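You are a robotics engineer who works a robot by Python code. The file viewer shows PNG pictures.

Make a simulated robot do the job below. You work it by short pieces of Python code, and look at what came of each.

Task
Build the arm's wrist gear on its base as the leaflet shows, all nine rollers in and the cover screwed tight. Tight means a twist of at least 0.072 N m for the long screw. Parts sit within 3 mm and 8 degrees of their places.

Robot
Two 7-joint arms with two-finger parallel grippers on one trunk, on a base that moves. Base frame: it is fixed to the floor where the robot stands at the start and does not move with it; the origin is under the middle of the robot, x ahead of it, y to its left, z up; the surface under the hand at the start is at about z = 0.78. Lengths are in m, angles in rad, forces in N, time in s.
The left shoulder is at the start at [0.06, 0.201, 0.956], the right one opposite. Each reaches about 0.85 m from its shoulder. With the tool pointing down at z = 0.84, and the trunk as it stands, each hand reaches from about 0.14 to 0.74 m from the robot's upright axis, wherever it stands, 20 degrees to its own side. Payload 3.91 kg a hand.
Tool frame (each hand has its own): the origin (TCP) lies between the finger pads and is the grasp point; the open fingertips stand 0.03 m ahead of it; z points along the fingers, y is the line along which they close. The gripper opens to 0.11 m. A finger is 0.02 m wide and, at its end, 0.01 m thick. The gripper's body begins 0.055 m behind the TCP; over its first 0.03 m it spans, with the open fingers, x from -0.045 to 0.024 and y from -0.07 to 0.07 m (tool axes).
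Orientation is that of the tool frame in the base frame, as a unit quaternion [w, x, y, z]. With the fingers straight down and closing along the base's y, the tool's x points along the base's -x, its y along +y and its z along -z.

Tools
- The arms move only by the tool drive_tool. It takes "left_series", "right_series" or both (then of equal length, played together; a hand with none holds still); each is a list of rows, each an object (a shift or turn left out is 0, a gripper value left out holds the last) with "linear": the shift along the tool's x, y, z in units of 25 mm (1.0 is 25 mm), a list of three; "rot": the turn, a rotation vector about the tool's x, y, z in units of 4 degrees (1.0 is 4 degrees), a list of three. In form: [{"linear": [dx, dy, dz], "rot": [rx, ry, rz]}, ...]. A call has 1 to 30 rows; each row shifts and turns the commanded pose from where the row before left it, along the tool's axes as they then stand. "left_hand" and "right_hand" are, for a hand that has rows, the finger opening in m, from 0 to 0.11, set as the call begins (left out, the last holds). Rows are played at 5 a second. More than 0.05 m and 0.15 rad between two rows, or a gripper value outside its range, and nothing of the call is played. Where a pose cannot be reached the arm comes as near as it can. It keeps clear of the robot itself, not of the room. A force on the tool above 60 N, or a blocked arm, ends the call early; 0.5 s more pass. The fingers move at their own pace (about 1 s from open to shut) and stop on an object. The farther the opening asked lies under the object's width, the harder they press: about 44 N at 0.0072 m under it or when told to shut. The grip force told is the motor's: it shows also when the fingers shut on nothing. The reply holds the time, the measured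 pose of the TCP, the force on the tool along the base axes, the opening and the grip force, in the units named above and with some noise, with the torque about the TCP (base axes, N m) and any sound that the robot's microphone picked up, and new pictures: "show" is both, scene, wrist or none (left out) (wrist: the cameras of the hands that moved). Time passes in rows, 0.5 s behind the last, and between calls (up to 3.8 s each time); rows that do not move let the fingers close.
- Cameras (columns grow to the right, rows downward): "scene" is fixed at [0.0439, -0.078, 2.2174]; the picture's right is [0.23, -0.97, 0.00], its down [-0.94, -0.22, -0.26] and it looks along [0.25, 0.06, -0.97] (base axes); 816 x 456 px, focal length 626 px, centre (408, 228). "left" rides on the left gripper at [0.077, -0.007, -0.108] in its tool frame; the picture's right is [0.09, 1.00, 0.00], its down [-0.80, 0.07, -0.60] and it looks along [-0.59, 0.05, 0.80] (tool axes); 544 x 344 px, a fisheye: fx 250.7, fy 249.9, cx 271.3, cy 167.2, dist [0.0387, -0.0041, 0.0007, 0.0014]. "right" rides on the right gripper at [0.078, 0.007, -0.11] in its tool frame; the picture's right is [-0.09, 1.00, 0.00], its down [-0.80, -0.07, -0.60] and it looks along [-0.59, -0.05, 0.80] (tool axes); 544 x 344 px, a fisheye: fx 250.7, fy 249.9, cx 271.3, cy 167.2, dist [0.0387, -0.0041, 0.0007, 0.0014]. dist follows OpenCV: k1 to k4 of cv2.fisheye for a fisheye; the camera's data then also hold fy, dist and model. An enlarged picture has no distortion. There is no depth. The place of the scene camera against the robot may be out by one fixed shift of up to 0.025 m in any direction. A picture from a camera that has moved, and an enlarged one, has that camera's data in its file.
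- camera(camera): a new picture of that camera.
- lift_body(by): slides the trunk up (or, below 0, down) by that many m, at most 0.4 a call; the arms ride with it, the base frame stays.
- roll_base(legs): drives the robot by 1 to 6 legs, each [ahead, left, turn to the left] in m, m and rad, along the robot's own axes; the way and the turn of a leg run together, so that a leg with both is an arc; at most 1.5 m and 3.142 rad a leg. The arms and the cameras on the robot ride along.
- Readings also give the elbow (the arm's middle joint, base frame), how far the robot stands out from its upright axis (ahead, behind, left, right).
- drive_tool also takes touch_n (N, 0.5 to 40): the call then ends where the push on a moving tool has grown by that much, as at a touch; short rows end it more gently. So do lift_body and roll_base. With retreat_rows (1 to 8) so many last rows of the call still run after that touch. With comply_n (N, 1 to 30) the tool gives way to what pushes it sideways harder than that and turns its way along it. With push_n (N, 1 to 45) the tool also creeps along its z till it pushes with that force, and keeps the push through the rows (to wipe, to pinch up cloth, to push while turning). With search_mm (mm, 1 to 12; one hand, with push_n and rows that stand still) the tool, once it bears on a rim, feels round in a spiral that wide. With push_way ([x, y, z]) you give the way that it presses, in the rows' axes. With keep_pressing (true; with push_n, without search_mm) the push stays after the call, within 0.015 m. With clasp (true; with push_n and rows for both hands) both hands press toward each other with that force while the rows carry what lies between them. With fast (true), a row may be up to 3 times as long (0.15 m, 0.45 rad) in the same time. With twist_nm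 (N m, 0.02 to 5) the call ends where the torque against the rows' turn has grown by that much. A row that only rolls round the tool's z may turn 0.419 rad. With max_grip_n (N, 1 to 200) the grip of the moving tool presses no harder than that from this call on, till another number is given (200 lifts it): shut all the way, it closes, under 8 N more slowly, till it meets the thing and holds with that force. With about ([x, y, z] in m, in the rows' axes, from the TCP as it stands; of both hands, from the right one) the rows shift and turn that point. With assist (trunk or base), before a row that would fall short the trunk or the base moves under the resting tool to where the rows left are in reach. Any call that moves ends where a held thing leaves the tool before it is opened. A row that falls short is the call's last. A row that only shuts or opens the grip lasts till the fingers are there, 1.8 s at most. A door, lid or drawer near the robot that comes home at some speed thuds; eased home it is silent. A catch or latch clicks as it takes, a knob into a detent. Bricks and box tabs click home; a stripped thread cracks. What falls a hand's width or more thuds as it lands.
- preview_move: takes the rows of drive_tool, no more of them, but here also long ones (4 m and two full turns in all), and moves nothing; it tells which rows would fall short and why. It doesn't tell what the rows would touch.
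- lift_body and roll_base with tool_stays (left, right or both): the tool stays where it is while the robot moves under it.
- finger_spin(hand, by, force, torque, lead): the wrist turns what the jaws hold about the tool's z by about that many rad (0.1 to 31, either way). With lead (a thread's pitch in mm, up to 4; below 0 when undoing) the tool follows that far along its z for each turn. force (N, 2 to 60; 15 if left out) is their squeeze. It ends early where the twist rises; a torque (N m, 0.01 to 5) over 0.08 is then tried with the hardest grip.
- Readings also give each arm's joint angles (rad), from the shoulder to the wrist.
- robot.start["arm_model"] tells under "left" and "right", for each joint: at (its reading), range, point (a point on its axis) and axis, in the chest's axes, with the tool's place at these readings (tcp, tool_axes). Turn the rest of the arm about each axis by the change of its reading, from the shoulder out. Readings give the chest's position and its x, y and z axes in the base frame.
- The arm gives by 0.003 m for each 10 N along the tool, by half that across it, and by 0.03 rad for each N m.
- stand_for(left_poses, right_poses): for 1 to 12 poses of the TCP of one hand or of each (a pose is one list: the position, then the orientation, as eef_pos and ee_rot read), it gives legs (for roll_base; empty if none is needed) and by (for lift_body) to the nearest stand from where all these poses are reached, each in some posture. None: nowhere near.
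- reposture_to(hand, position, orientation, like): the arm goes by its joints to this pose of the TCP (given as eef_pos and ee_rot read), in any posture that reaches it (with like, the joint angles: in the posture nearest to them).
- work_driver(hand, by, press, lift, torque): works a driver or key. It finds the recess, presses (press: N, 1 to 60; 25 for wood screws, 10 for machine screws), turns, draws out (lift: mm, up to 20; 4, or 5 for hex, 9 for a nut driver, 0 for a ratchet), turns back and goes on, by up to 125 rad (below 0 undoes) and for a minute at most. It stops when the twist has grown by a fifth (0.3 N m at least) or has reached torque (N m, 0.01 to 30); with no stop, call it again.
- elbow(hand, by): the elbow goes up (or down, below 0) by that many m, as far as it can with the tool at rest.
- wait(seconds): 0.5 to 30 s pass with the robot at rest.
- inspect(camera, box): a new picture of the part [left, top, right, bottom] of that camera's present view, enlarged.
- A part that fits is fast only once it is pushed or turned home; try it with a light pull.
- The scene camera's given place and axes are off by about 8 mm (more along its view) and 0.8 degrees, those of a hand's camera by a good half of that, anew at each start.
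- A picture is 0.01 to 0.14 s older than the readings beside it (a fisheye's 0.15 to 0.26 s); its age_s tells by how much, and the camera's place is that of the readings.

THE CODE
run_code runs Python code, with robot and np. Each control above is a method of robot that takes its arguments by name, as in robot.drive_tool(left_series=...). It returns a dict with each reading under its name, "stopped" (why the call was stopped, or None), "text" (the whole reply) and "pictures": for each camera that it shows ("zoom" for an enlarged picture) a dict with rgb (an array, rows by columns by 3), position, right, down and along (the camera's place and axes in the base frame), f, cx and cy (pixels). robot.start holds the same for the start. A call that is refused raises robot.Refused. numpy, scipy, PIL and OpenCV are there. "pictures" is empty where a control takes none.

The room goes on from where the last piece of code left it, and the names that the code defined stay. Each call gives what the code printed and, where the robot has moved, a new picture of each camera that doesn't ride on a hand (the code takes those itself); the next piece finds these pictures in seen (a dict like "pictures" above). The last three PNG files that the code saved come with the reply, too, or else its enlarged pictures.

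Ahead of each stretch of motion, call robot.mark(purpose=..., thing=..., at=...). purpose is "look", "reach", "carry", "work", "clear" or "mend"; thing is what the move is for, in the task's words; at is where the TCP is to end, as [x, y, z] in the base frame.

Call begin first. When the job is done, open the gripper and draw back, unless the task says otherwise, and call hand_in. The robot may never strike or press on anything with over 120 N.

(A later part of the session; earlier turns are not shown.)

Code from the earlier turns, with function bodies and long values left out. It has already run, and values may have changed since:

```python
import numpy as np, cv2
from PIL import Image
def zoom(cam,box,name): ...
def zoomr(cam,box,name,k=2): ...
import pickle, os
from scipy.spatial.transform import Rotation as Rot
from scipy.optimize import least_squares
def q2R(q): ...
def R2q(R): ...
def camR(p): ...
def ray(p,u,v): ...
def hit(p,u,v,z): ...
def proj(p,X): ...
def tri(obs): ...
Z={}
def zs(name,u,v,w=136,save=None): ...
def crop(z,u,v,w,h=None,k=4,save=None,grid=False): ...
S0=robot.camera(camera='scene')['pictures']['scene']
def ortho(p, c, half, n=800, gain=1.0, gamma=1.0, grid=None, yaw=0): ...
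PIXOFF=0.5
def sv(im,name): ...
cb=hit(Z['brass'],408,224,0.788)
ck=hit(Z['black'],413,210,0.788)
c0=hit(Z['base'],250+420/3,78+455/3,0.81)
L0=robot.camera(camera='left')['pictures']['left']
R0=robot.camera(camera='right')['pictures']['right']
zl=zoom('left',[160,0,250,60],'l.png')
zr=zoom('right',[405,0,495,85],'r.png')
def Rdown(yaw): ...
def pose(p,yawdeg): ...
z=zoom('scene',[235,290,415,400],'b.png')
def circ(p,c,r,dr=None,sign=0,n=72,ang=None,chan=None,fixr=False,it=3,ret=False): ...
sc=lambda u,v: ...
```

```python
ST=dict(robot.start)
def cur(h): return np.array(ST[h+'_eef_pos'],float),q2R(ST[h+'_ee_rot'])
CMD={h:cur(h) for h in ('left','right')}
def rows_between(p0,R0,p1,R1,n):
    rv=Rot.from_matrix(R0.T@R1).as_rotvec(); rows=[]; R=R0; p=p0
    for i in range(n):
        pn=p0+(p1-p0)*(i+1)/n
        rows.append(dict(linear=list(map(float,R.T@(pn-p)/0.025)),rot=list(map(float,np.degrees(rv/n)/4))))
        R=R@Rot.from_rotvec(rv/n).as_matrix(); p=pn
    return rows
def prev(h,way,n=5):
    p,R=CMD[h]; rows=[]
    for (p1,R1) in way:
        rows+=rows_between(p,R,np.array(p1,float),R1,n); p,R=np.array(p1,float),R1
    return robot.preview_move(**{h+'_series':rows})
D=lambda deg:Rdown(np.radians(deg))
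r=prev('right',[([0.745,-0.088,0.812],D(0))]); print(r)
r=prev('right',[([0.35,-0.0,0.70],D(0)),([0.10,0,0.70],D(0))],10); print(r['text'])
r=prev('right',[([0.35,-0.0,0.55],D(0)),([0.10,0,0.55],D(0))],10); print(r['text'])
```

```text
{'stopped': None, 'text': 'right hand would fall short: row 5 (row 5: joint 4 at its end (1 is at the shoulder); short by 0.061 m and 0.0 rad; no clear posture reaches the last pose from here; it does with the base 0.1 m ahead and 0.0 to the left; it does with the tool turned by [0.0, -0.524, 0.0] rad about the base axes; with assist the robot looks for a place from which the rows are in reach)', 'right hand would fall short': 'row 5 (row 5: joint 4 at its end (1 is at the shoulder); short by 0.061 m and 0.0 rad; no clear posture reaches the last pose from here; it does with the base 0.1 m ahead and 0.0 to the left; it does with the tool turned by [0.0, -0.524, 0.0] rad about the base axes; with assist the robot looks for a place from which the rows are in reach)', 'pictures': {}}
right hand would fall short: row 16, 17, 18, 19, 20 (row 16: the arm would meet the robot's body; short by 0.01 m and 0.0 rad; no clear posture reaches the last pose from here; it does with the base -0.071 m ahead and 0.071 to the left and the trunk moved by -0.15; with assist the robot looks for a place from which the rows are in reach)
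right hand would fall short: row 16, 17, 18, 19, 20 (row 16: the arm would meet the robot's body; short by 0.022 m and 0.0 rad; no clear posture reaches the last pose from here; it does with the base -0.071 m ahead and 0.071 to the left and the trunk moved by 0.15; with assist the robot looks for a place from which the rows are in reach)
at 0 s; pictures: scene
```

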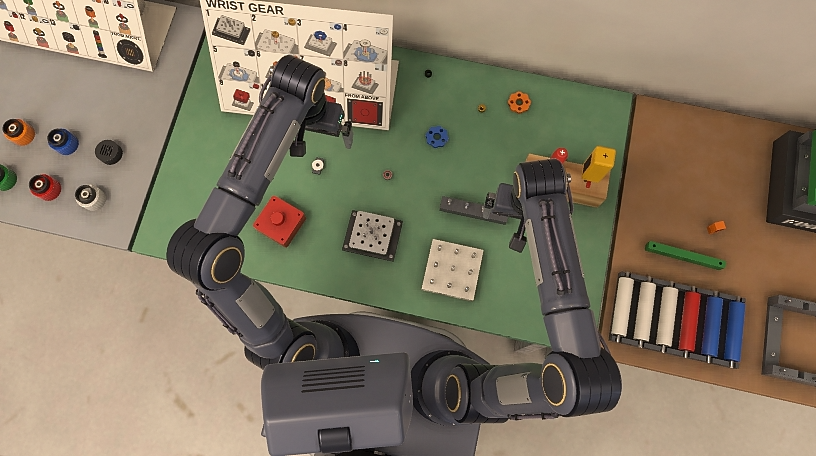

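```python
import re
def probe(h,y,z,yaw,x0=0.34,x1=0.04):
    p,R=CMD[h]; rows=rows_between(p,R,np.array([x0,y,z]),D(yaw),8)+rows_between(np.array([x0,y,z]),D(yaw),np.array([x1,y,z]),D(yaw),20)
    t=robot.preview_move(**{h+'_series':rows})['text']
    m=re.search(r'\(row (\d+): ([^;]*); short by ([\d.]+)',t)
    if not m: return t[:80]
    k=int(m.group(1)); return (round(x0+(x1-x0)*(k-8)/20+float(m.group(3)),3),m.group(2))
for z in (0.85,0.75,0.65,0.55,0.45):
    for y in (0,-0.1,-0.2):
        print(z,y,probe('right',y,z,0),probe('right',y,z,-90),probe('right',y,z,90))
```

```text
0.85 0 (0.105, "the arm would meet the robot's body") (0.071, "the arm would meet the robot's body") (0.071, "the arm would meet the robot's body")
0.85 -0.1 (0.144, "the arm would meet the robot's body") (0.189, "the arm would meet the robot's body") (0.189, "the arm would meet the robot's body")
0.85 -0.2 (0.224, "the arm would meet the robot's body") (0.202, "the arm would meet the robot's body") (0.202, "the arm would meet the robot's body")
0.75 0 (0.196, "the arm would meet the robot's body") (0.255, "the arm would meet the robot's body") (0.255, "the arm would meet the robot's body")
0.75 -0.1 (0.196, "the arm would meet the robot's body") (0.255, "the arm would meet the robot's body") (0.255, "the arm would meet the robot's body")
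0.75 -0.2 (0.234, "the arm would meet the robot's body") (0.254, "the arm would meet the robot's body") (0.255, "the arm would meet the robot's body")
0.65 0 (0.288, "the arm would meet the robot's body") (0.255, "the arm would meet the robot's body") (0.255, "the arm would meet the robot's body")
0.65 -0.1 (0.288, "the arm would meet the robot's body") (0.255, "the arm would meet the robot's body") (0.254, "the arm would meet the robot's body")
0.65 -0.2 (0.287, "the arm would meet the robot's body") (0.254, "the arm would meet the robot's body") (0.254, "the arm would meet the robot's body")
0.55 0 (0.222, "the arm would meet the robot's body") (0.222, "the arm would meet the robot's body") (0.227, "the arm would meet the robot's body")
0.55 -0.1 (0.222, "the arm would meet the robot's body") (0.222, "the arm would meet the robot's body") (0.222, "the arm would meet the robot's body")
0.55 -0.2 (0.222, "the arm would meet the robot's body") (0.222, "the arm would meet the robot's body") (0.222, "the arm would meet the robot's body")
0.45 0 (0.175, "the arm would meet the robot's body") (0.191, "the arm would meet the robot's body") (0.175, "the arm would meet the robot's body")
0.45 -0.1 (0.19, "the arm would meet the robot's body") (0.197, "the arm would meet the robot's body") (0.19, "the arm would meet the robot's body")
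0.45 -0.2 (0.19, "the arm would meet the robot's body") (0.188, "the arm would meet the robot's body") (0.191, "the arm would meet the robot's body")
at 0 s; pictures: scene
```

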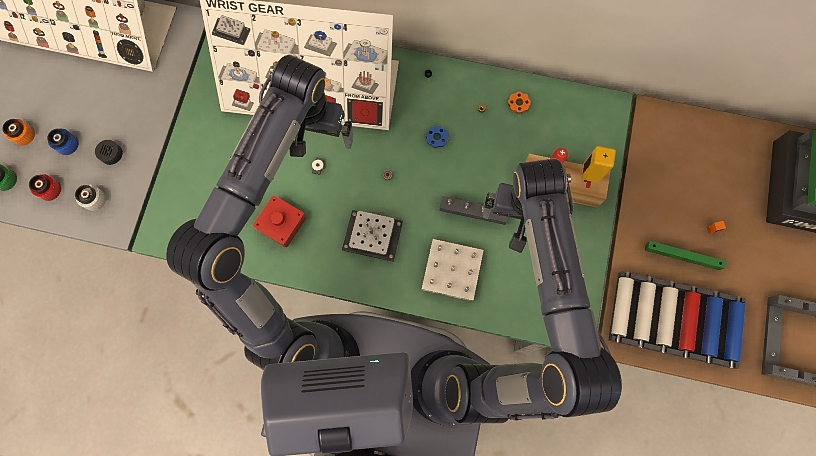

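```python
def Raxes(z,x):
    z=np.array(z,float);z/=np.linalg.norm(z);x=np.array(x,float);x-=z*(x@z);x/=np.linalg.norm(x);return np.stack([x,np.cross(z,x),z],1)
def probe2(h,p0,p1,Rr,n=20):
    p,R=CMD[h]; p0=np.array(p0,float);p1=np.array(p1,float)
    rows=rows_between(p,R,p0,Rr,8)+rows_between(p0,Rr,p1,Rr,n)
    t=robot.preview_move(**{h+'_series':rows})['text']
    m=re.search(r'\(row (\d+): ([^;]*); short by ([\d.]+) m and ([\d.]+)',t)
    if not m: return t[:60]
    k=int(m.group(1)); d=(p1-p0)/np.linalg.norm(p1-p0)
    return (k,(p0+(p1-p0)*(k-8)/n-d*float(m.group(3))).round(3),m.group(2)[-22:],m.group(4))
Rb=Raxes([-1,0,0],[0,0,1])
for z in (0.56,0.6,0.63,0.66,0.68,0.70,0.72,0.74,0.76,0.78,0.8,0.82,0.84):
    print(z,probe2('right',[0.28,-0.0,z],[-0.02,0,z],Rb),probe2('right',[0.28,-0.12,z],[-0.02,-0.12,z],Rb))
```

```text
0.56 (27, array([0.007, 0.   , 0.56 ]), '(1 is at the shoulder)', '0.0') every row is in reach
0.6 every row is in reach every row is in reach
0.63 (22, array([0.077, 0.   , 0.63 ]), " meet the robot's body", '0.0') (22, array([ 0.077, -0.12 ,  0.63 ]), " meet the robot's body", '0.0')
0.66 (22, array([0.077, 0.   , 0.66 ]), " meet the robot's body", '0.0') (22, array([ 0.077, -0.12 ,  0.66 ]), " meet the robot's body", '0.0')
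0.68 (22, array([0.085, 0.   , 0.68 ]), " meet the robot's body", '0.0') (22, array([ 0.085, -0.12 ,  0.68 ]), " meet the robot's body", '0.0')
0.7 (13, array([0.214, 0.   , 0.7  ]), " meet the robot's body", '0.0') (13, array([ 0.214, -0.12 ,  0.7  ]), " meet the robot's body", '0.0')
0.72 (13, array([0.214, 0.   , 0.72 ]), " meet the robot's body", '0.0') (13, array([ 0.214, -0.12 ,  0.72 ]), " meet the robot's body", '0.0')
0.74 (13, array([0.215, 0.   , 0.74 ]), " meet the robot's body", '0.0') (13, array([ 0.214, -0.12 ,  0.74 ]), " meet the robot's body", '0.0')
0.76 (13, array([0.215, 0.   , 0.76 ]), " meet the robot's body", '0.0') (13, array([ 0.214, -0.12 ,  0.76 ]), " meet the robot's body", '0.0')
0.78 (13, array([0.214, 0.   , 0.78 ]), " meet the robot's body", '0.0') (13, array([ 0.214, -0.12 ,  0.78 ]), " meet the robot's body", '0.0')
0.8 (13, array([0.215, 0.   , 0.8  ]), " meet the robot's body", '0.0') (13, array([ 0.214, -0.12 ,  0.8  ]), " meet the robot's body", '0.0')
0.82 (19, array([0.127, 0.   , 0.82 ]), " meet the robot's body", '0.0') (17, array([ 0.161, -0.12 ,  0.82 ]), " meet the robot's body", '0.0')
0.84 every row is in reach (17, array([ 0.162, -0.12 ,  0.84 ]), " meet the robot's body", '0.0')
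at 0 s; pictures: scene
```

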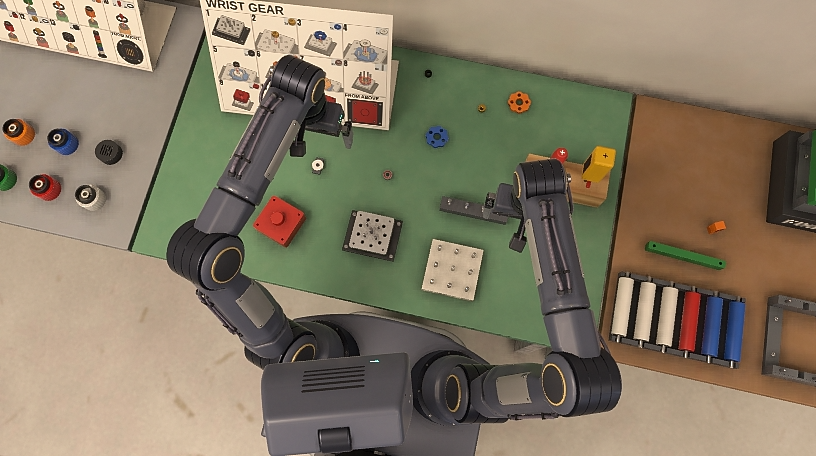

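```python
for n,(u,v) in dict(blue=(437,136),orange=(519,102),washer=(318,165),bear=(388,175),cover=(279,220),tray=(453,269),scr=(470,208),drv=(580,170)).items():
    zs(n,u,v,136 if n in('tray','cover','scr','drv') else 70)
ims=[]
for n,h in (('blue',0.035),('orange',0.035),('washer',0.025),('bear',0.025)):
    c=hit(Z[n],408,228,0.788); print(n,c); ims.append(ortho(Z[n],c,h,560,1.7,0.9,0.005))
sv(np.vstack([np.hstack(ims[:2]),np.hstack(ims[2:])]),'a.png')
c=hit(Z['tray'],408,228,0.795); print(c)
c2=hit(Z['cover'],408,228,0.82); print(c2)
sv(np.hstack([ortho(Z['tray'],c,0.075,750,1.3,1,0.01),ortho(Z['cover'],c2,0.075,750,1.3,1,0.01)]),'b.png')
Z['Rtray']=zoom('right',[290,0,385,60],'x.png'); Z['Rscr']=zoom('right',[272,80,380,130],'x.png'); Z['Lwash']=zoom('left',[270,50,330,100],'x.png')
Z['Lbear']=zoom('left',[175,52,230,102],'x.png'); Z['Rwash']=zoom('right',[420,90,510,140],'x.png'); Z['Ltray']=zoom('left',[55,0,140,80],'x.png')
os.remove('x.png')
sv(np.vstack([np.hstack([Z[k]['rgb'] for k in ks]) for ks in (('Rtray','Rscr','Ltray'),('Lwash','Lbear','Rwash'))]),'c.png')
```

```text
blue [ 0.6555 -0.0083  0.788 ]
orange [ 0.791  -0.1877  0.788 ]
washer [0.516  0.2563 0.788 ]
bear [0.5296 0.085  0.788 ]
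[ 0.3382 -0.116   0.795 ]
[0.3543 0.3012 0.82  ]
at 0 s; pictures: a.png, b.png, c.png
```

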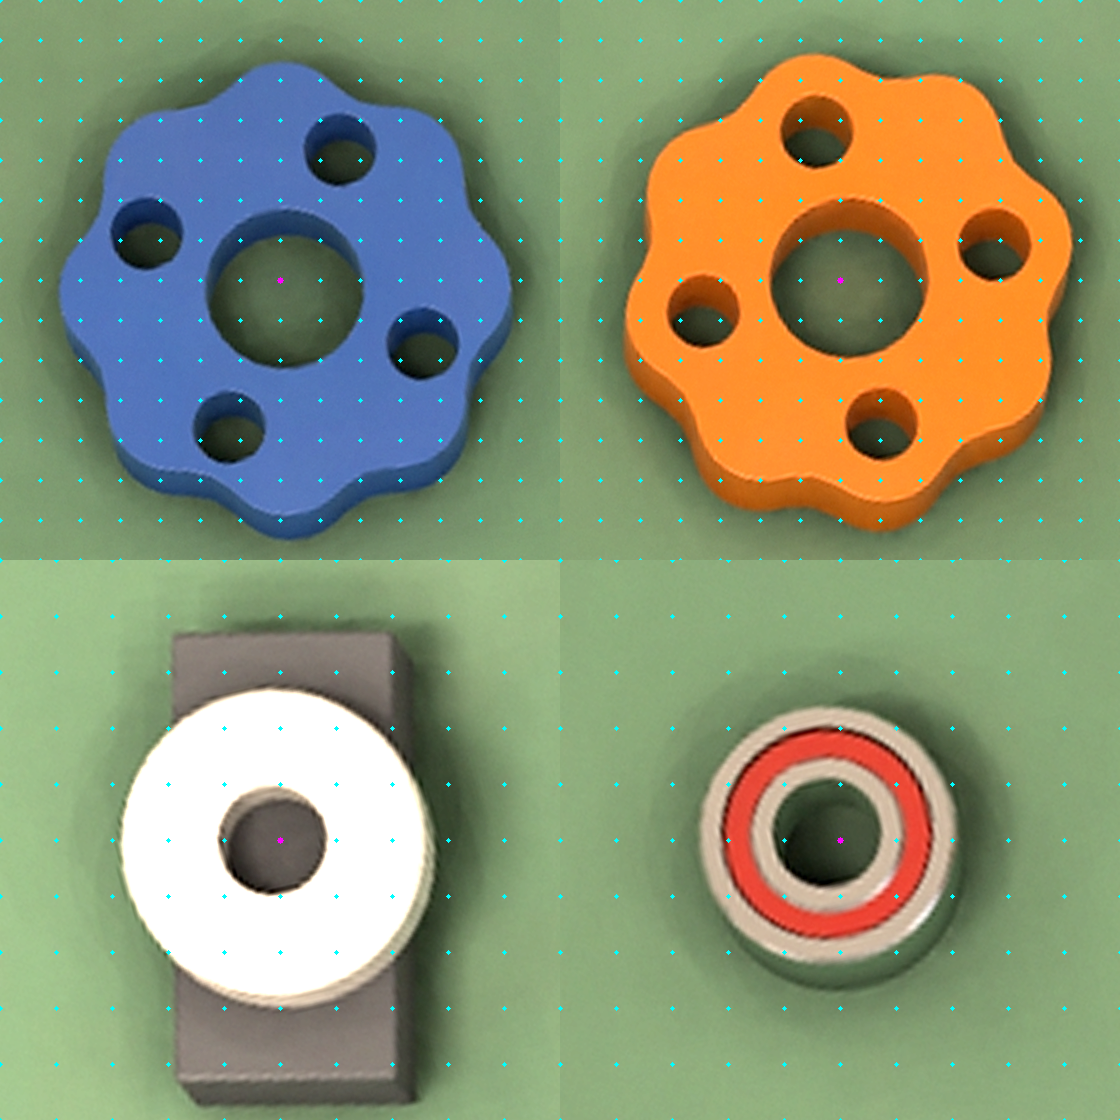

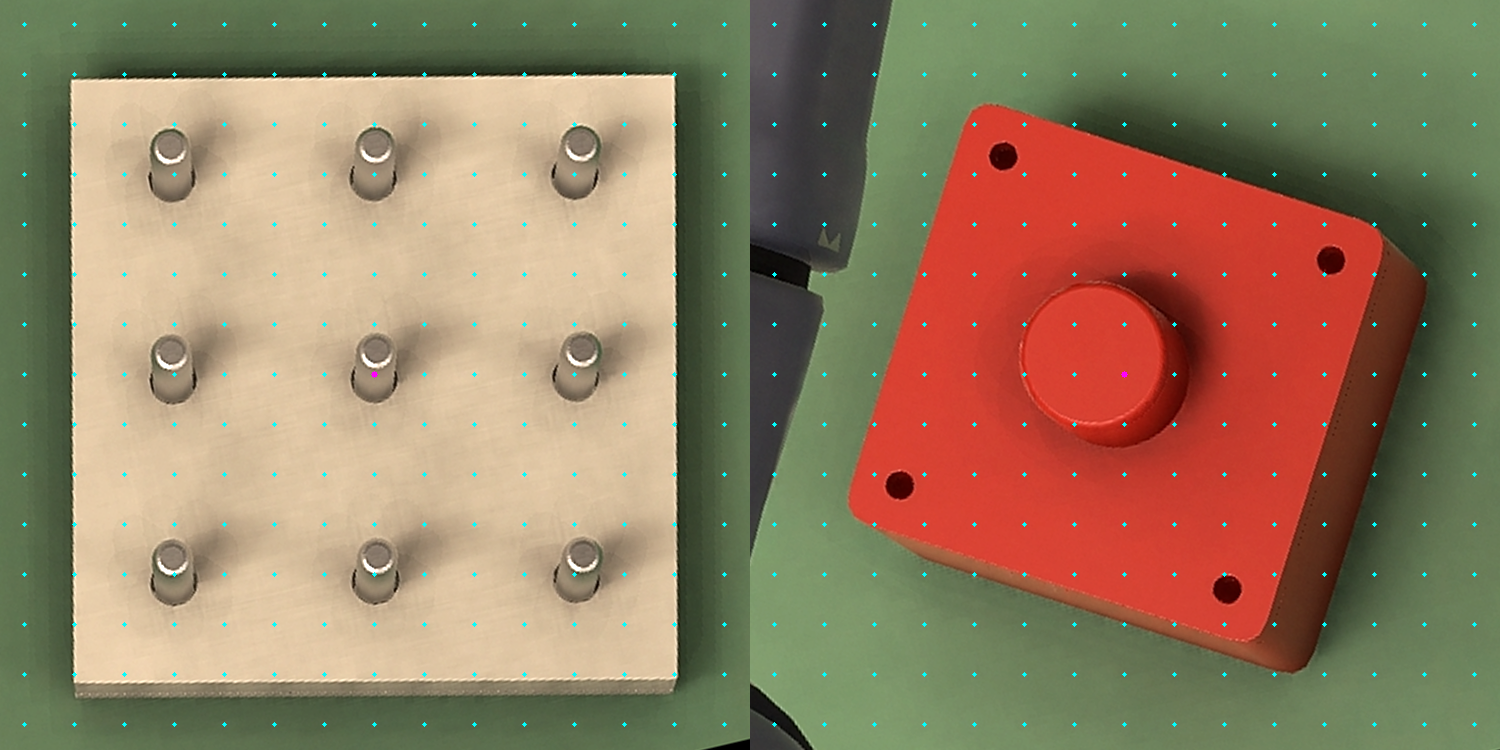

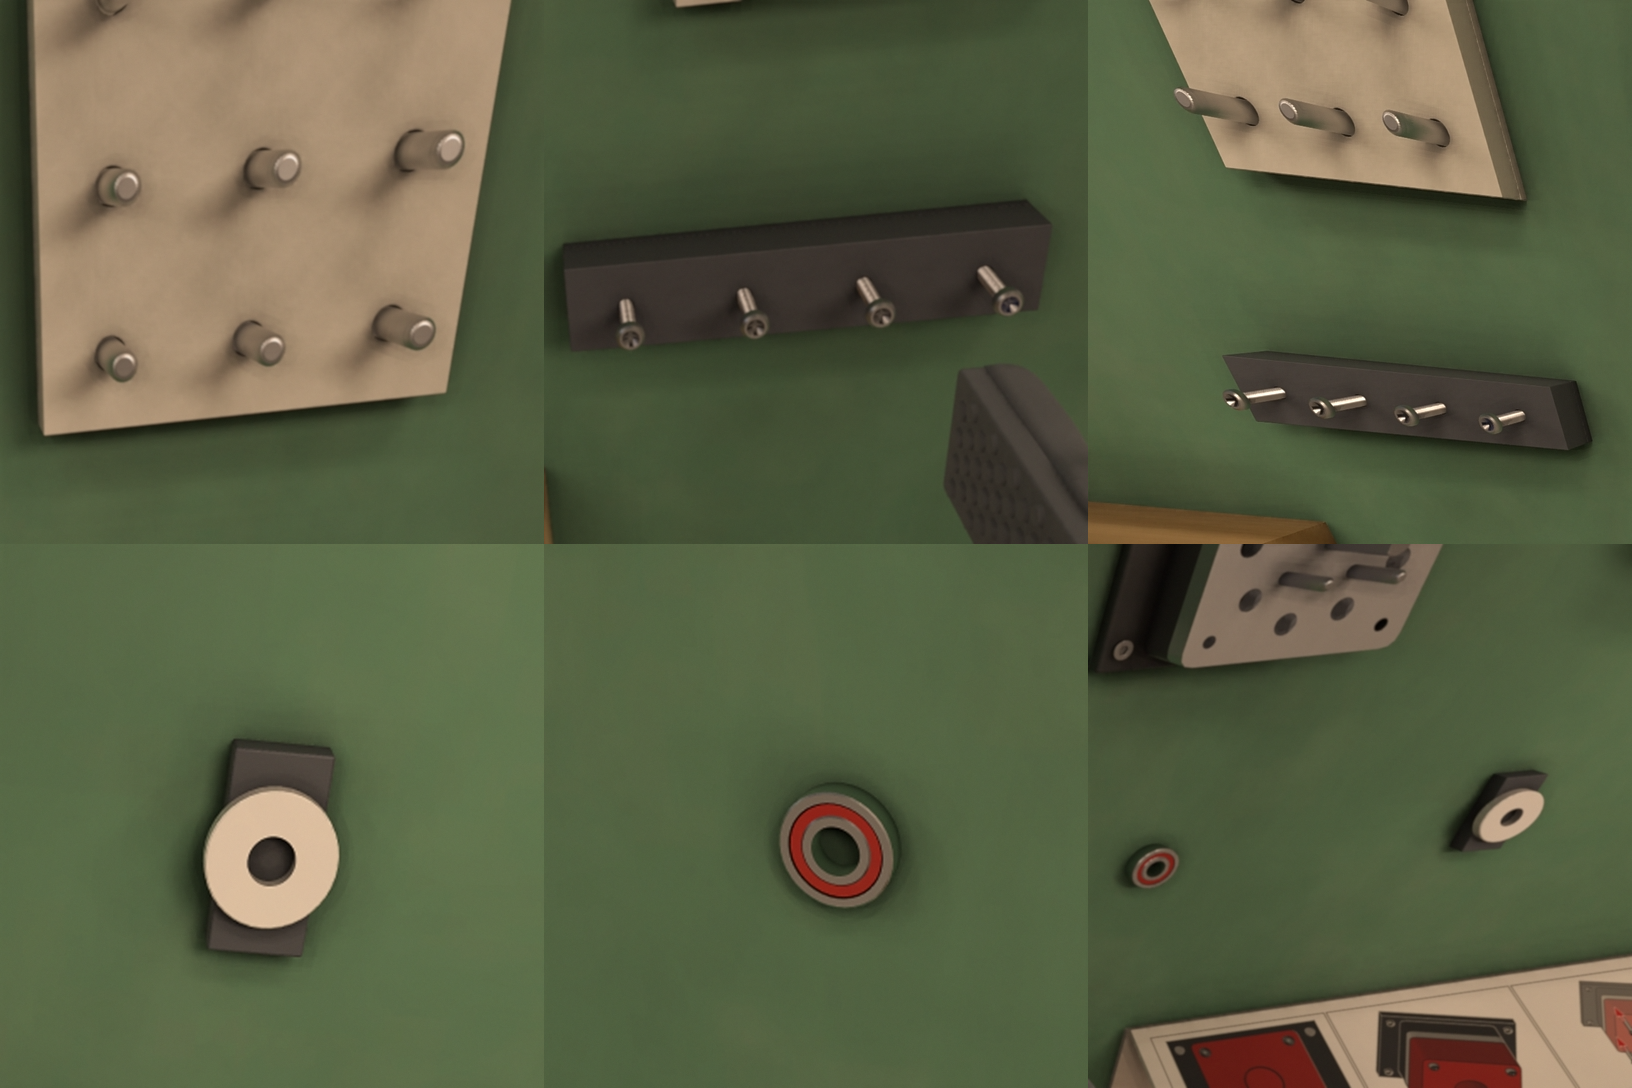

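```python
VIEWS={'S':dict(cam='scene',p=S0['position'].copy(),R=np.eye(3)),
       'L0':dict(cam='left',p=np.array(ST['left_eef_pos']),R=q2R(ST['left_ee_rot'])),
       'R0':dict(cam='right',p=np.array(ST['right_eef_pos']),R=q2R(ST['right_ee_rot']))}
for k in Z: Z[k]['view']='S' if k[0] not in 'LR' else k[0]+'0'
S0['view']='S'
CAL={c:np.zeros(6) for c in ('scene','left','right')}; VN={}
def fix(p,noise=True):
    v=VIEWS[p['view']]; x=CAL[v['cam']]; Rt=v['R']; dR=Rt@Rot.from_rotvec(x[3:]).as_matrix()@Rt.T
    q=dict(p); pos=p['position']+Rt@x[:3]; C=dR@camR(p)
    if noise and p['view'] in VN:
        w=VN[p['view']]; W=Rot.from_rotvec(w[3:]).as_matrix(); pos=v['p']+W@(pos-v['p'])+w[:3]; C=W@C
    q['position']=pos; q['right'],q['down'],q['along']=C.T
    return q
OBS={}; LM={}; RAD={}
def addobs(p,name,X,q=None,sig=0.35):
    q=q or fix(p); u,v=proj(q,X)[0]; OBS[(p['view'],name)]=(ray(p,u,v),p['position'].copy(),sig/min(p['f'],3760 if p['view']=='S' else 1500))
def meas(p,name,c,r,show=False,**kw):
    q=fix(p); c2,r2,e=circ(q,c,r,**kw); addobs(p,name,c2,q)
    if name not in LM: LM[name]=c2.copy(); RAD[name]=r2
    if show: print(p['view'],name,c2,round(r2*1e3,2),round(e,3))
    return c2,r2,e
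def og(c,half,n,u,v): return np.array([c[0]-(v-(n-1)/2)*2*half/n,c[1]-(u-(n-1)/2)*2*half/n,c[2]])
def atz(p,X,z): 
    d=X-p['position']; return p['position']+d*(z-p['position'][2])/d[2]
zb=Z['base']; c0=hit(zb,250+420/3,78+455/3,0.81)
hs=[(733,480),(675,320),(526,235),(358,266),(250,398),(251,569),(361,700),(529,728),(676,642)]
for i,(u,v) in enumerate(hs): meas(zb,f'h{i}',atz(zb,og(c0,.06,960,u,v),0.812),0.0043,sign=1,show=True)
for i,(u,v) in enumerate([(760,202),(205,206),(208,763),(763,758)]): meas(zb,f'c{i}',atz(zb,og(c0,.06,960,u,v),0.812),0.0026,sign=1,show=True)
for nm,(u,v) in dict(h1=(147,86),h2=(223,144),h3=(300,135),h4=(347,63),c0=(116,151),c1=(373,178)).items():
    meas(Z['L0'],nm,hit(Z['L0'],u,v,0.812),RAD[nm],sign=1,show=True)
for nm,(u,v) in dict(h0=(176,330),h1=(174,376),h2=(203,397),h3=(251,384),h6=(310,247),h7=(265,243),h8=(211,277),c0=(140,412),c1=(284,397),c2=(366,220),c3=(201,240)).items():
    meas(Z['R0'],nm,hit(Z['R0'],u,v,0.812),RAD[nm],sign=1,show=True)
meas(Z['washer'],'wash',atz(Z['washer'],og(hit(Z['washer'],408,228,0.788),.025,560,275,283),0.793),0.0138,sign=-1,dr=0.001,ang=(-60,150),show=True)
meas(Z['Lwash'],'wash',hit(Z['Lwash'],271,858-544,0.793),0.0138,sign=-1,dr=0.001,show=True)
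meas(Z['Rwash'],'wash',hit(Z['Rwash'],1511-1088,816-544,0.793),0.0138,sign=-1,dr=0.002,show=True)
red=[1,-.5,-.5]
meas(Z['bear'],'bear',og(hit(Z['bear'],408,228,0.788),.025,560,268,273),0.007,sign=1,dr=0.001,chan=red,show=True)
meas(Z['Lbear'],'bear',hit(Z['Lbear'],836-544,850-544,0.788),0.0068,sign=1,dr=0.001,chan=red,show=True)
meas(Z['Rwash'],'bear',hit(Z['Rwash'],1155-1088,868-544,0.788),0.0068,sign=1,dr=0.0015,chan=red,show=True)
def manual(p,name,u,v,z=None,sig=0.8):
    OBS[(p['view'],name)]=(ray(p,u,v),p['position'].copy(),sig/min(p['f'],3760 if p['view']=='S' else 1500))
    if name not in LM: LM[name]=hit(fix(p),u,v,z)
ct=hit(Z['tray'],408,228,0.795)
for i,(u,v) in enumerate([(170,146),(375,145),(581,144),(171,351),(376,350),(581,349),(172,556),(377,556),(582,555)]):
    uu,vv=proj(Z['tray'],og(ct,.075,750,u,v))[0]; manual(Z['tray'],f'r{i}',uu,vv,0.815)
for nm,(u,v) in dict(r0=(422,332),r1=(270,350),r2=(124,367),r3=(449,149),r4=(286,168),r5=(126,186)).items(): manual(Z['Rtray'],nm,u,v)
for nm,(u,v) in dict(r0=(1392,122),r1=(1288,111),r2=(1184,99)).items(): manual(Z['Ltray'],nm,u-1088,v)
for nm,(u,v) in dict(s0=(1011,304),s1=(882,316),s2=(757,327),s3=(631,338)).items(): manual(Z['Rscr'],nm,u-544,v,0.82,1.5)
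for nm,(u,v) in dict(s0=(1487,424),s1=(1403,416),s2=(1318,408),s3=(1232,400)).items(): manual(Z['Ltray'],nm,u-1088,v,0.82,1.5)
for nm,(u,v) in dict(p0=(563,308),p1=(315,254),p2=(253,495),p3=(503,550)).items(): manual(zb,nm,250+u/3,78+v/3,0.834)
manual(Z['L0'],'p0',154,49);manual(Z['L0'],'p1',262,62)
for nm,(u,v) in dict(p0=(240,363),p1=(300,356),p2=(333,286),p3=(269,294)).items(): manual(Z['R0'],nm,u,v,sig=1.5)
manual(zb,'shaft',250+403/3,78+385/3,0.84); manual(Z['R0'],'shaft',302,329,sig=1.5)
from scipy.sparse import lil_matrix
SIGP,SIGR=0.0004,0.001
def bundle(views=None,verbose=True):
    obs=[(k,o) for k,o in OBS.items() if views is None or k[0] in views]
    cnt={}
    for (v,n),o in obs: cnt[n]=cnt.get(n,0)+1
    names=[n for n in cnt if cnt[n]>1]; obs=[(k,o) for k,o in obs if k[1] in names]
    vs=sorted({k[0] for k,o in obs if k[0]!='S'}); cams=['scene','left','right']
    vi=np.array([vs.index(k[0]) if k[0]!='S' else len(vs) for k,o in obs]); ci=np.array([cams.index(VIEWS[k[0]]['cam']) for k,o in obs]); li=np.array([names.index(k[1]) for k,o in obs])
    d=np.array([o[0] for k,o in obs]); P=np.array([o[1] for k,o in obs]); sg=np.array([o[2] for k,o in obs])
    Rt=np.array([VIEWS[k[0]]['R'] for k,o in obs]); pt=np.array([VIEWS[k[0]]['p'] for k,o in obs])
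    dt=np.einsum('nji,nj->ni',Rt,d)
    e1=np.cross(d,[1,0.3,0]); e1/=np.linalg.norm(e1,axis=1)[:,None]; e2=np.cross(d,e1)
    nv=len(vs); pri=np.array([[.02]*3+[.012]*3,[.003]*3+[.006]*3,[.003]*3+[.006]*3])
    vp=np.array([[VIEWS[v].get('sp',SIGP)]*3+[VIEWS[v].get('sr',SIGR)]*3 for v in vs])
    def un(x): return x[:18].reshape(3,6),np.vstack([x[18:18+6*nv].reshape(nv,6),np.zeros((1,6))]),x[18+6*nv:].reshape(-1,3)
    def f(x,raw=False):
        C,W,X=un(x); c=C[ci]; w=W[vi]
        dd=np.einsum('nij,nj->ni',Rt,Rot.from_rotvec(c[:,3:]).apply(dt)); pp=P+np.einsum('nij,nj->ni',Rt,c[:,:3])
        Wr=Rot.from_rotvec(w[:,3:]); dd=Wr.apply(dd); pp=pt+Wr.apply(pp-pt)+w[:,:3]
        t=X[li]-pp; dist=np.linalg.norm(t,axis=1); e=t/dist[:,None]-dd
        r=np.stack([(e*e1).sum(1),(e*e2).sum(1)],1)
        if raw: return np.linalg.norm(r,axis=1)*dist
        r=r/sg[:,None]; m=np.linalg.norm(r,axis=1,keepdims=True)+1e-9; r=r*np.sqrt(4*np.log1p(m*m/4))/m
        return np.concatenate([r.ravel(),(C/pri).ravel(),(W[:-1]/vp).ravel()])
    x0=np.concatenate([np.concatenate([CAL[c] for c in cams]),np.concatenate([VN.get(v,np.zeros(6)) for v in vs]),np.concatenate([LM[n] for n in names])])
    def jac(x):
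        f0=f(x); J=np.zeros((len(f0),len(x))); no=len(obs); h=1e-7; rows=np.arange(2*no)
        for (off,idx,k,cntk) in ((0,ci,6,3),(18,vi,6,nv),(18+6*nv,li,3,len(names))):
            for j in range(k):
                xx=x.copy(); xx[off+j:off+k*cntk:k]+=h; df=(f(xx)-f0)[:2*no]/h; ii=np.repeat(idx,2); ok=ii<cntk
                J[rows[ok],off+k*ii[ok]+j]=df[ok]
        J[2*no+np.arange(18+6*nv),np.arange(18+6*nv)]=1/np.concatenate([pri.ravel(),vp.ravel()])
        return J
    s=least_squares(f,x0,jac=jac,x_scale=1e-3,max_nfev=150)
    C,W,X=un(s.x)
    for i,c in enumerate(cams): CAL[c]=C[i].copy()
    for i,v in enumerate(vs): VN[v]=W[i].copy()
    for i,n in enumerate(names): LM[n]=X[i].copy()
    e=f(s.x,True)*1e3; sd=np.sqrt(np.diag(np.linalg.pinv(s.jac.T@s.jac)))
    global LMSD; LMSD={n:sd[18+6*nv+3*i:21+6*nv+3*i] for i,n in enumerate(names)}
    if verbose:
        for i,c in enumerate(cams): print(c,(C[i]*1e3).round(2),'sd',(sd[6*i:6*i+6]*1e3).round(2))
        print('res mm median %.3f'%np.median(e),[(obs[i][0],round(e[i],2)) for i in np.argsort(-e)[:6]])
bundle()
for n in LM: print(n,LM[n])
```

```text
S h0 [0.3764 0.0546 0.812 ] 4.27 0.082
S h1 [0.3964 0.062  0.812 ] 4.24 0.063
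S h2 [0.407  0.0806 0.812 ] 4.27 0.066
S h3 [0.4031 0.1015 0.812 ] 4.27 0.066
S h4 [0.3866 0.1151 0.812 ] 4.25 0.059
S h5 [0.3653 0.115  0.812 ] 4.24 0.071
S h6 [0.349  0.1012 0.812 ] 4.25 0.062
S h7 [0.3455 0.0802 0.812 ] 4.26 0.077
S h8 [0.3563 0.0618 0.812 ] 4.26 0.08
S c0 [0.4112 0.0513 0.812 ] 2.56 0.063
S c1 [0.4106 0.1206 0.812 ] 2.53 0.058
S c2 [0.3412 0.1202 0.812 ] 2.56 0.054
S c3 [0.3417 0.0509 0.812 ] 2.56 0.058
L0 h1 [0.3882 0.0756 0.812 ] 4.14 0.044
L0 h2 [0.3986 0.0936 0.812 ] 4.15 0.042
L0 h3 [0.3949 0.114  0.812 ] 4.14 0.043
L0 h4 [0.379  0.1273 0.812 ] 4.14 0.032
L0 c0 [0.4025 0.0651 0.812 ] 2.52 0.053
L0 c1 [0.4024 0.1326 0.812 ] 2.45 0.051
R0 h0 [0.3665 0.0686 0.812 ] 3.99 0.081
R0 h1 [0.3861 0.076  0.812 ] 4.02 0.118
R0 h2 [0.3966 0.0943 0.812 ] 4.02 0.114
R0 h3 [0.3927 0.115  0.812 ] 4.09 0.104
R0 h6 [0.3394 0.1147 0.812 ] 4.11 0.085
R0 h7 [0.3358 0.0938 0.812 ] 4.14 0.101
R0 h8 [0.3465 0.0757 0.812 ] 4.07 0.089
R0 c0 [0.4008 0.0655 0.812 ] 2.35 0.113
R0 c1 [0.4003 0.1341 0.812 ] 2.22 0.085
R0 c2 [0.3317 0.1335 0.812 ] 2.37 0.084
R0 c3 [0.3322 0.0649 0.812 ] 2.45 0.075
S wash [0.5141 0.2557 0.793 ] 13.48 0.061
L0 wash [0.5039 0.2649 0.793 ] 13.41 0.155
R0 wash [0.5014 0.2634 0.793 ] 13.25 0.091
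S bear [0.5301 0.0861 0.788 ] 7.0 0.054
L0 bear [0.5186 0.1004 0.788 ] 6.76 0.033
R0 bear [0.5172 0.0977 0.788 ] 6.68 0.121
scene [  0.5    1.95 -20.37   7.96   3.75  -0.14] sd [6.65 6.33 9.94 4.64 4.77 4.02]
left [ 0.08  0.93 -2.92  2.99  2.41 -1.93] sd [2.42 2.81 2.31 4.37 4.77 3.87]
right [-0.09 -0.95  2.46  3.11 -1.92  2.26] sd [2.41 2.8  2.31 4.5  4.65 3.9 ]
res mm median 0.060 [(('R0', 'p1'), np.float64(1.04)), (('R0', 'p2'), np.float64(0.83)), (('R0', 'p0'), np.float64(0.75)), (('R0', 'p3'), np.float64(0.49)), (('R0', 'shaft'), np.float64(0.44)), (('L0', 'r2'), np.float64(0.4))]
h0 [0.3677 0.066  0.8092]
h1 [0.3874 0.0732 0.8093]
h2 [0.3979 0.0916 0.8092]
h3 [0.3941 0.1123 0.8092]
h4 [0.3779 0.1257 0.8091]
h5 [0.3653 0.115  0.812 ]
h6 [0.3408 0.112  0.8091]
h7 [0.3372 0.0913 0.8091]
h8 [0.3479 0.0731 0.8093]
c0 [0.4019 0.0627 0.8094]
c1 [0.4016 0.1312 0.8091]
c2 [0.3331 0.1309 0.8089]
c3 [0.3334 0.0623 0.8091]
wash [0.5057 0.2663 0.7848]
bear [0.5207 0.0978 0.7813]
r0 [ 0.3682 -0.0621  0.8189]
r1 [ 0.3686 -0.102   0.8186]
r2 [ 0.3688 -0.1415  0.819 ]
r3 [ 0.3287 -0.0625  0.8191]
r4 [ 0.3288 -0.1021  0.8191]
r5 [ 0.3288 -0.1418  0.8196]
r6 [ 0.2984 -0.0754  0.815 ]
r7 [ 0.2984 -0.1159  0.815 ]
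r8 [ 0.2986 -0.1563  0.815 ]
s0 [ 0.4772 -0.0613  0.8249]
s1 [ 0.4776 -0.1011  0.8246]
s2 [ 0.4777 -0.1404  0.8249]
s3 [ 0.478  -0.1804  0.8245]
p0 [0.3803 0.0839 0.8324]
p1 [0.3803 0.1097 0.8322]
p2 [0.3547 0.1099 0.8311]
p3 [0.3548 0.0839 0.8313]
shaft [0.3672 0.0968 0.84  ]
at 0 s; pictures: none, as the robot has not moved
```

```python
zt=0.7745
def sm(n,u,v,half,npx,z,r,name=None,c788=None,**kw):
    p=Z[n]; c=c788 if c788 is not None else hit(p,408,228,0.788); uu,vv=proj(p,og(c,half,npx,u,v))[0]
    return meas(p,name or n,hit(fix(p),uu,vv,z),r,show=True,**kw)
sm('brass',304,303,.015,600,0.781,0.0093,c788=cb,sign=-1,dr=0.001,chan=[1,0,-1],ang=(-100,100))
sm('black',303,303,.015,600,0.781,0.0093,c788=ck,sign=1,dr=0.001,chan=[0,1,0],ang=(-100,100))
sm('blue',285,288,.035,560,0.781,0.0097,sign=-1,dr=0.001,chan=[0,0,1.]) if 0 else None
sm('blue',285,288,.035,560,0.781,0.0097,sign=1,dr=0.001,chan=[0,0,1.])
for i,(u,v) in enumerate([(340,149),(146,233),(229,426),(423,343)]): sm('blue',u,v,.035,560,0.781,0.0044,name=f'blue{i}',sign=1,dr=0.001,chan=[0,0,1.])
sm('orange',289,277,.035,560,0.781,0.0097,sign=1,dr=0.001,chan=[1.,0,0])
for i,(u,v) in enumerate([(257,131),(143,310),(321,424),(434,244)]): sm('orange',u,v,.035,560,0.781,0.0044,name=f'orange{i}',sign=1,dr=0.001,chan=[1.,0,0])
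hd=np.radians(35); ax=np.array([0.065,-0.02,0.17]); Rz=Rot.from_euler('z',-hd).as_matrix()
def tv(p,yaw): return (Rz@(np.array(p,float)-ax),Rz@D(yaw))
G=np.array([0.3675,0.097,0.84])
up=np.array([0,0,0.1])
for nm,yw,yp in (('brass',59,0),('blue',23,0),('black',-24,0),('orange',-10,22)):
    P=LM[nm]+[0,0,0.024]
    print(nm,prev('right',[tv(P+up,yw),tv(P,yw),tv(P+up,yw),tv(G+up,yp),tv(G,yp)],5)['text'])
for nm,yw,yp in (('wash',0,0),('bear',0,0),('wash',0,-90)):
    P=LM[nm]+[0,0,0.024]
    print(nm,prev('left',[tv(P+up,yw),tv(P,yw),tv(P+up,yw),tv(G+up,yp),tv(G,yp)],5)['text'])
zl2=zoom('left',[130,110,200,190],'a.png'); zr2=zoom('right',[345,115,425,205],'b.png')
```

```text
S brass [ 0.7415 -0.0878  0.781 ] 9.32 0.054
S black [0.8047 0.0618 0.781 ] 9.24 0.05
S blue [0.6431 0.0035 0.781 ] 9.78 0.043
S blue0 [ 0.6603 -0.0033  0.781 ] 4.45 0.051
S blue1 [0.65   0.0206 0.781 ] 4.45 0.044
S blue2 [0.626  0.0103 0.781 ] 4.48 0.039
S blue3 [ 0.6363 -0.0136  0.781 ] 4.46 0.052
S orange [ 0.7775 -0.1744  0.781 ] 9.84 0.056
S orange0 [ 0.7956 -0.1704  0.781 ] 4.49 0.055
S orange1 [ 0.7735 -0.1564  0.781 ] 4.51 0.042
S orange2 [ 0.7595 -0.1784  0.781 ] 4.47 0.056
S orange3 [ 0.7816 -0.1924  0.781 ] 4.5 0.049
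brass every row is in reach
blue every row is in reach
black every row is in reach
orange every row is in reach
wash every row is in reach
bear every row is in reach
wash every row is in reach
at 0 s; pictures: scene, a.png, b.png
```

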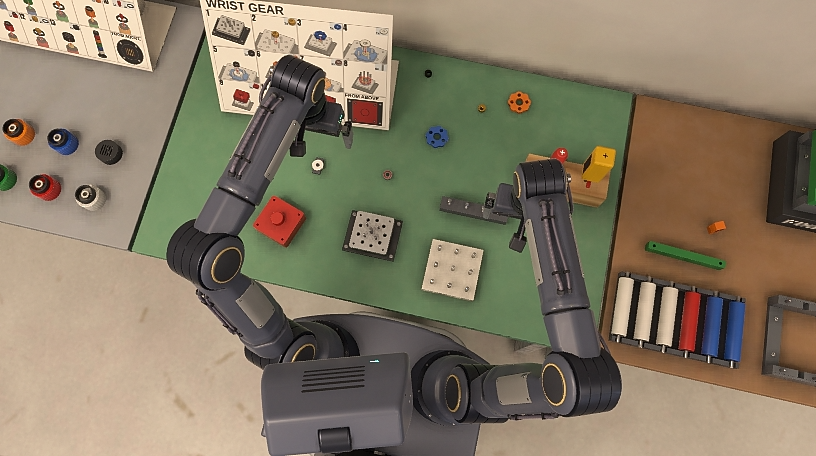

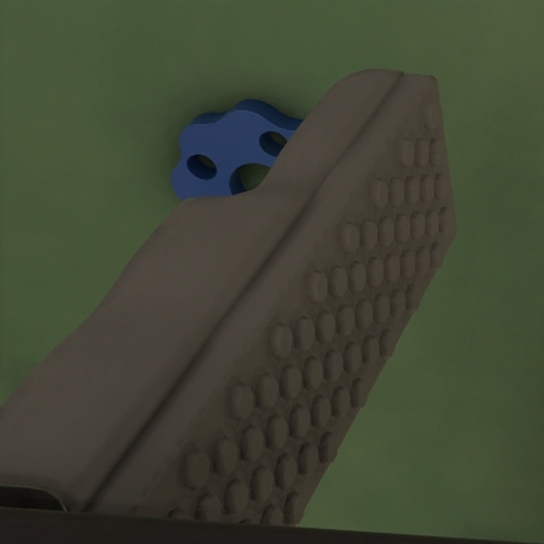

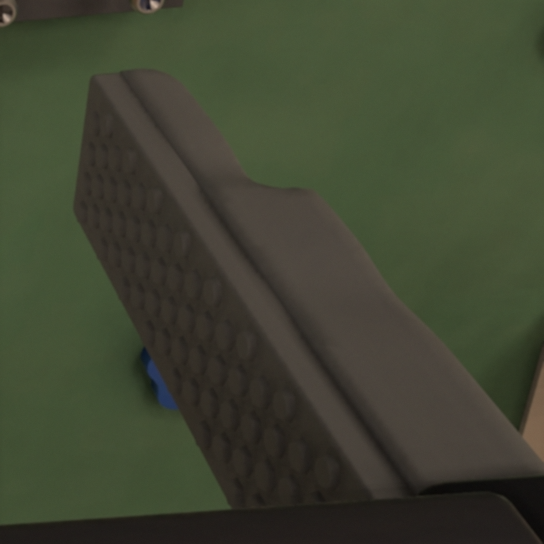

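```python
Z['Lf1']=zl2; Z['Rf1']=zr2
Z['Lf2']=zoom('left',[325,120,395,200],'x.png'); Z['Rf2']=zoom('right',[150,125,220,205],'x.png'); os.remove('x.png')
for k in ('Lf1','Lf2','Rf1','Rf2'): Z[k]['view']=k[0]+'0'
ims=[]
for k in ('Lf1','Lf2','Rf1','Rf2'):
    v=VIEWS[Z[k]['view']]; im=np.clip(Z[k]['rgb']*1.8,0,255).astype(np.uint8)
    for sx in (-1,1):
        for sy in (-1,1):
            u=proj(Z[k],v['p']+v['R']@np.array([sx*.01,sy*.055,.03]))[0]; cv2.circle(im,(int(u[0]),int(u[1])),3,(255,0,0),1)
    ims.append(im)
sv(np.vstack([np.hstack(ims[:2]),np.hstack(ims[2:])]),'a.png')
def upd(r):
    ST.update({k:v for k,v in r.items() if k!='pictures'}); return r
robot.mark(purpose='reach',thing='brass cam',at=[0.40,-0.20,1.227])
r=upd(robot.lift_body(by=0.17)); print(r['text'])
robot.mark(purpose='reach',thing='brass cam',at=[0.502,0.047,1.227])
r=upd(robot.roll_base(legs=[[0.057,-0.039,0.611]])); print(r['text'])
```

```text
t: 2.6
left_eef_pos: [0.4697, 0.2137, 1.2602]
left_ee_rot: [0.0, 0.0, 1.0, 0.001]
left_ft_force: [0.2, -0.8, 0.1]
left_torque: [0.01, -0.01, 0.02]
left_grip_width: 0.1098
left_gripper_force: 0.0
left_joint angles: [-0.267, 0.328, -0.023, 1.232, -0.333, 1.665, 0.229]
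left_elbow: [0.1665, 0.2833, 1.4347]
right_eef_pos: [0.3978, -0.2002, 1.226]
right_ee_rot: [-0.001, 0.001, 1.0, 0.001]
right_ft_force: [-0.1, 0.1, 0.0]
right_torque: [0.01, 0.02, -0.02]
right_grip_width: 0.1101
right_gripper_force: 0.1
right_joint angles: [-0.202, 0.133, 0.117, 1.595, -0.347, 1.532, 0.353]
right_elbow: [0.104, -0.3078, 1.4436]
trunk travel left (down, up): [-0.57, 0.02]
robot x, y, heading: [0.0004, 0.0009, 0.003]
stands out: [0.515, 0.287, 0.353, 0.38]
chest position: [0.0016, -0.0006, 1.1268]
chest axes: [[1.0, 0.0, -0.0016], [0.0, 1.0, 0.0], [0.0016, 0.0, 1.0]]
t: 4.7
left_eef_pos: [0.3264, 0.4245, 1.2597]
left_ee_rot: [-0.001, -0.301, 0.954, -0.001]
left_ft_force: [0.7, 0.1, 0.4]
left_torque: [0.0, 0.03, -0.04]
left_grip_width: 0.1098
left_gripper_force: 0.1
left_joint angles: [-0.269, 0.326, -0.023, 1.232, -0.333, 1.667, 0.229]
left_elbow: [0.0363, 0.3088, 1.4356]
right_eef_pos: [0.5055, 0.0443, 1.2282]
right_ee_rot: [0.0, -0.3, 0.954, -0.001]
right_ft_force: [-0.9, -0.8, 0.0]
right_torque: [0.02, 0.02, 0.02]
right_grip_width: 0.1101
right_gripper_force: 0.0
right_joint angles: [-0.204, 0.131, 0.119, 1.592, -0.347, 1.538, 0.354]
right_elbow: [0.3243, -0.2129, 1.4433]
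trunk travel left (down, up): [-0.57, 0.02]
robot x, y, heading: [0.0661, -0.0184, 0.611]
stands out: [0.514, 0.287, 0.353, 0.38]
chest position: [0.0658, -0.018, 1.1261]
chest axes: [[0.8197, 0.5728, -0.0013], [-0.5728, 0.8197, 0.0], [0.0011, 0.0008, 1.0]]
at 5 s; pictures: scene, a.png
```

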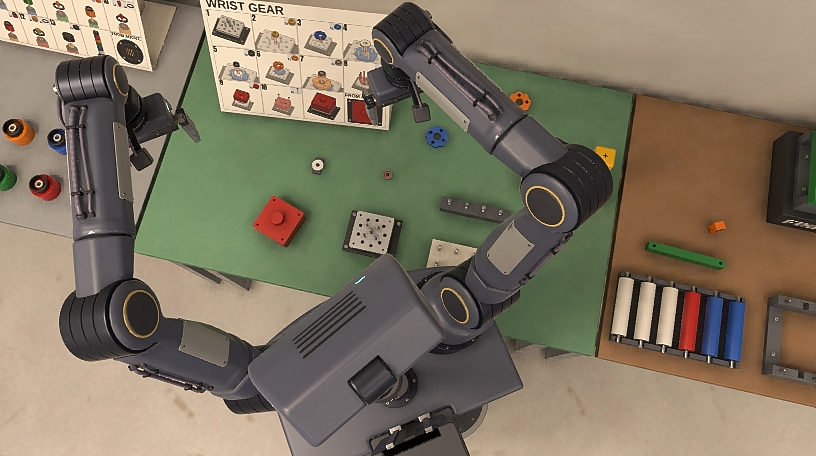

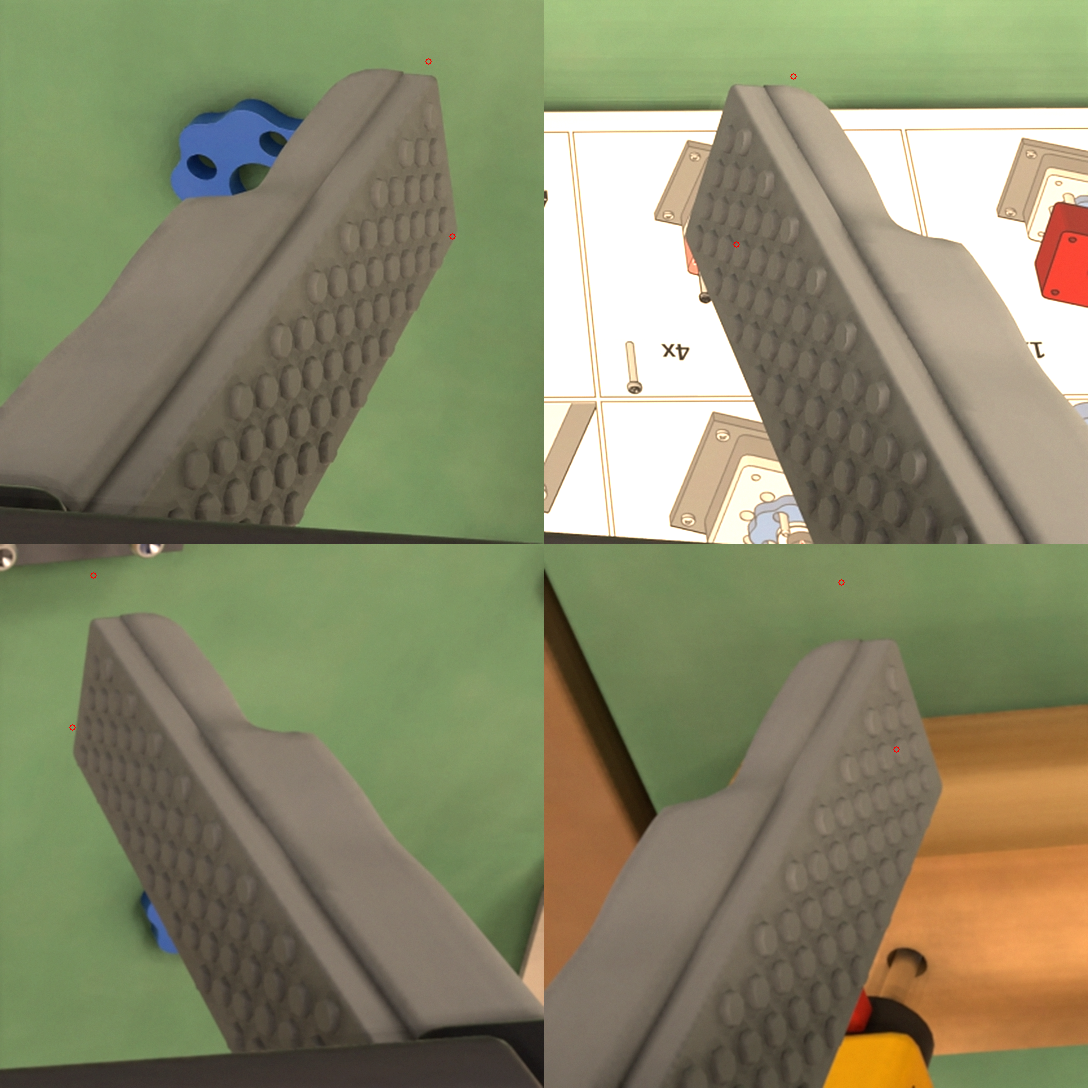

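```python
zoom('scene',[215,50,365,130],'a.png')
def mount(p,pos,R): return R.T@(p['position']-pos),R.T@camR(p)
L1=robot.camera(camera='left')['pictures']['left']; R1=robot.camera(camera='right')['pictures']['right']
for p0,p1,h in ((L0,L1,'left'),(R0,R1,'right')):
    a=mount(p0,np.array(robot.start[h+'_eef_pos']),q2R(robot.start[h+'_ee_rot'])); b=mount(p1,np.array(ST[h+'_eef_pos']),q2R(ST[h+'_ee_rot']))
    print(a[0],b[0],Rot.from_matrix(a[1].T@b[1]).as_rotvec()); print(a[1])
sv(np.hstack([L1['rgb'],R1['rgb']]),'b.png')
```

```text
[ 0.0769 -0.0067 -0.1088] [ 0.0778 -0.006  -0.1093] [-0.0022  0.0034  0.0036]
[[ 0.0884 -0.8015 -0.5915]
 [ 0.9961  0.0734  0.0494]
 [ 0.0038 -0.5935  0.8048]]
[ 0.0777  0.0057 -0.11  ] [ 0.0779  0.0061 -0.1087] [0.0017 0.0015 0.0027]
[[-0.0867 -0.8014 -0.5918]
 [ 0.9962 -0.0693 -0.0522]
 [ 0.0008 -0.5941  0.8044]]
at 5 s; pictures: a.png, b.png
```

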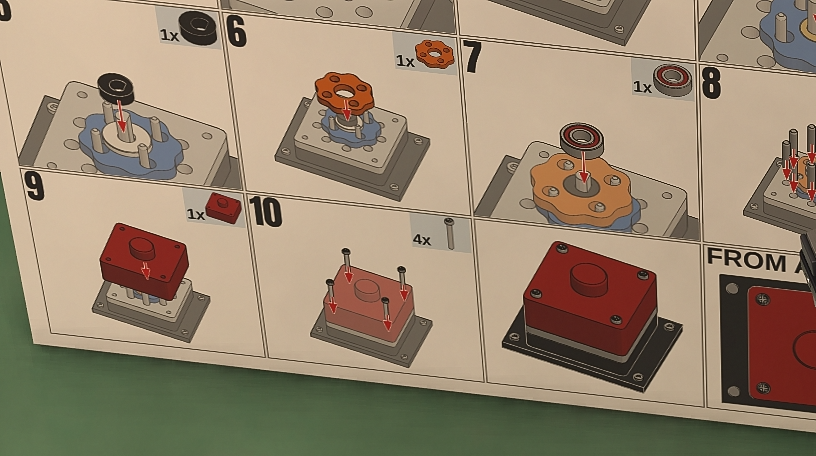

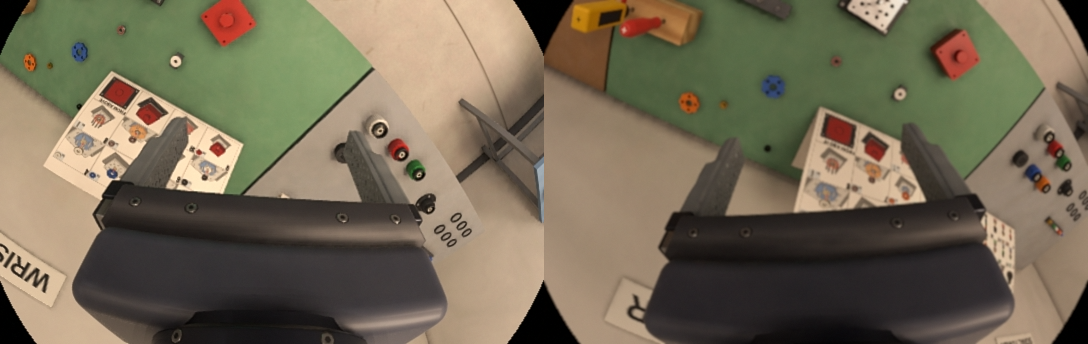

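```python
for p0,p1 in ((L0,L1),(R0,R1)):
    W=camR(p1)@camR(p0).T; print(Rot.from_matrix(W).as_rotvec(),p1['position']-W@p0['position'],p0['position'],p1['position'])
```

```text
[0.0015 0.0013 0.6103] [ 0.0612 -0.0175  0.1704] [0.3921 0.2063 1.1988] [0.2663 0.3752 1.3692]
[-0.0009 -0.0002  0.61  ] [ 0.0655 -0.0209  0.1693] [ 0.3201 -0.1934  1.1674] [0.4381 0.0049 1.3369]
at 5 s; pictures: none, as the robot has not moved
```

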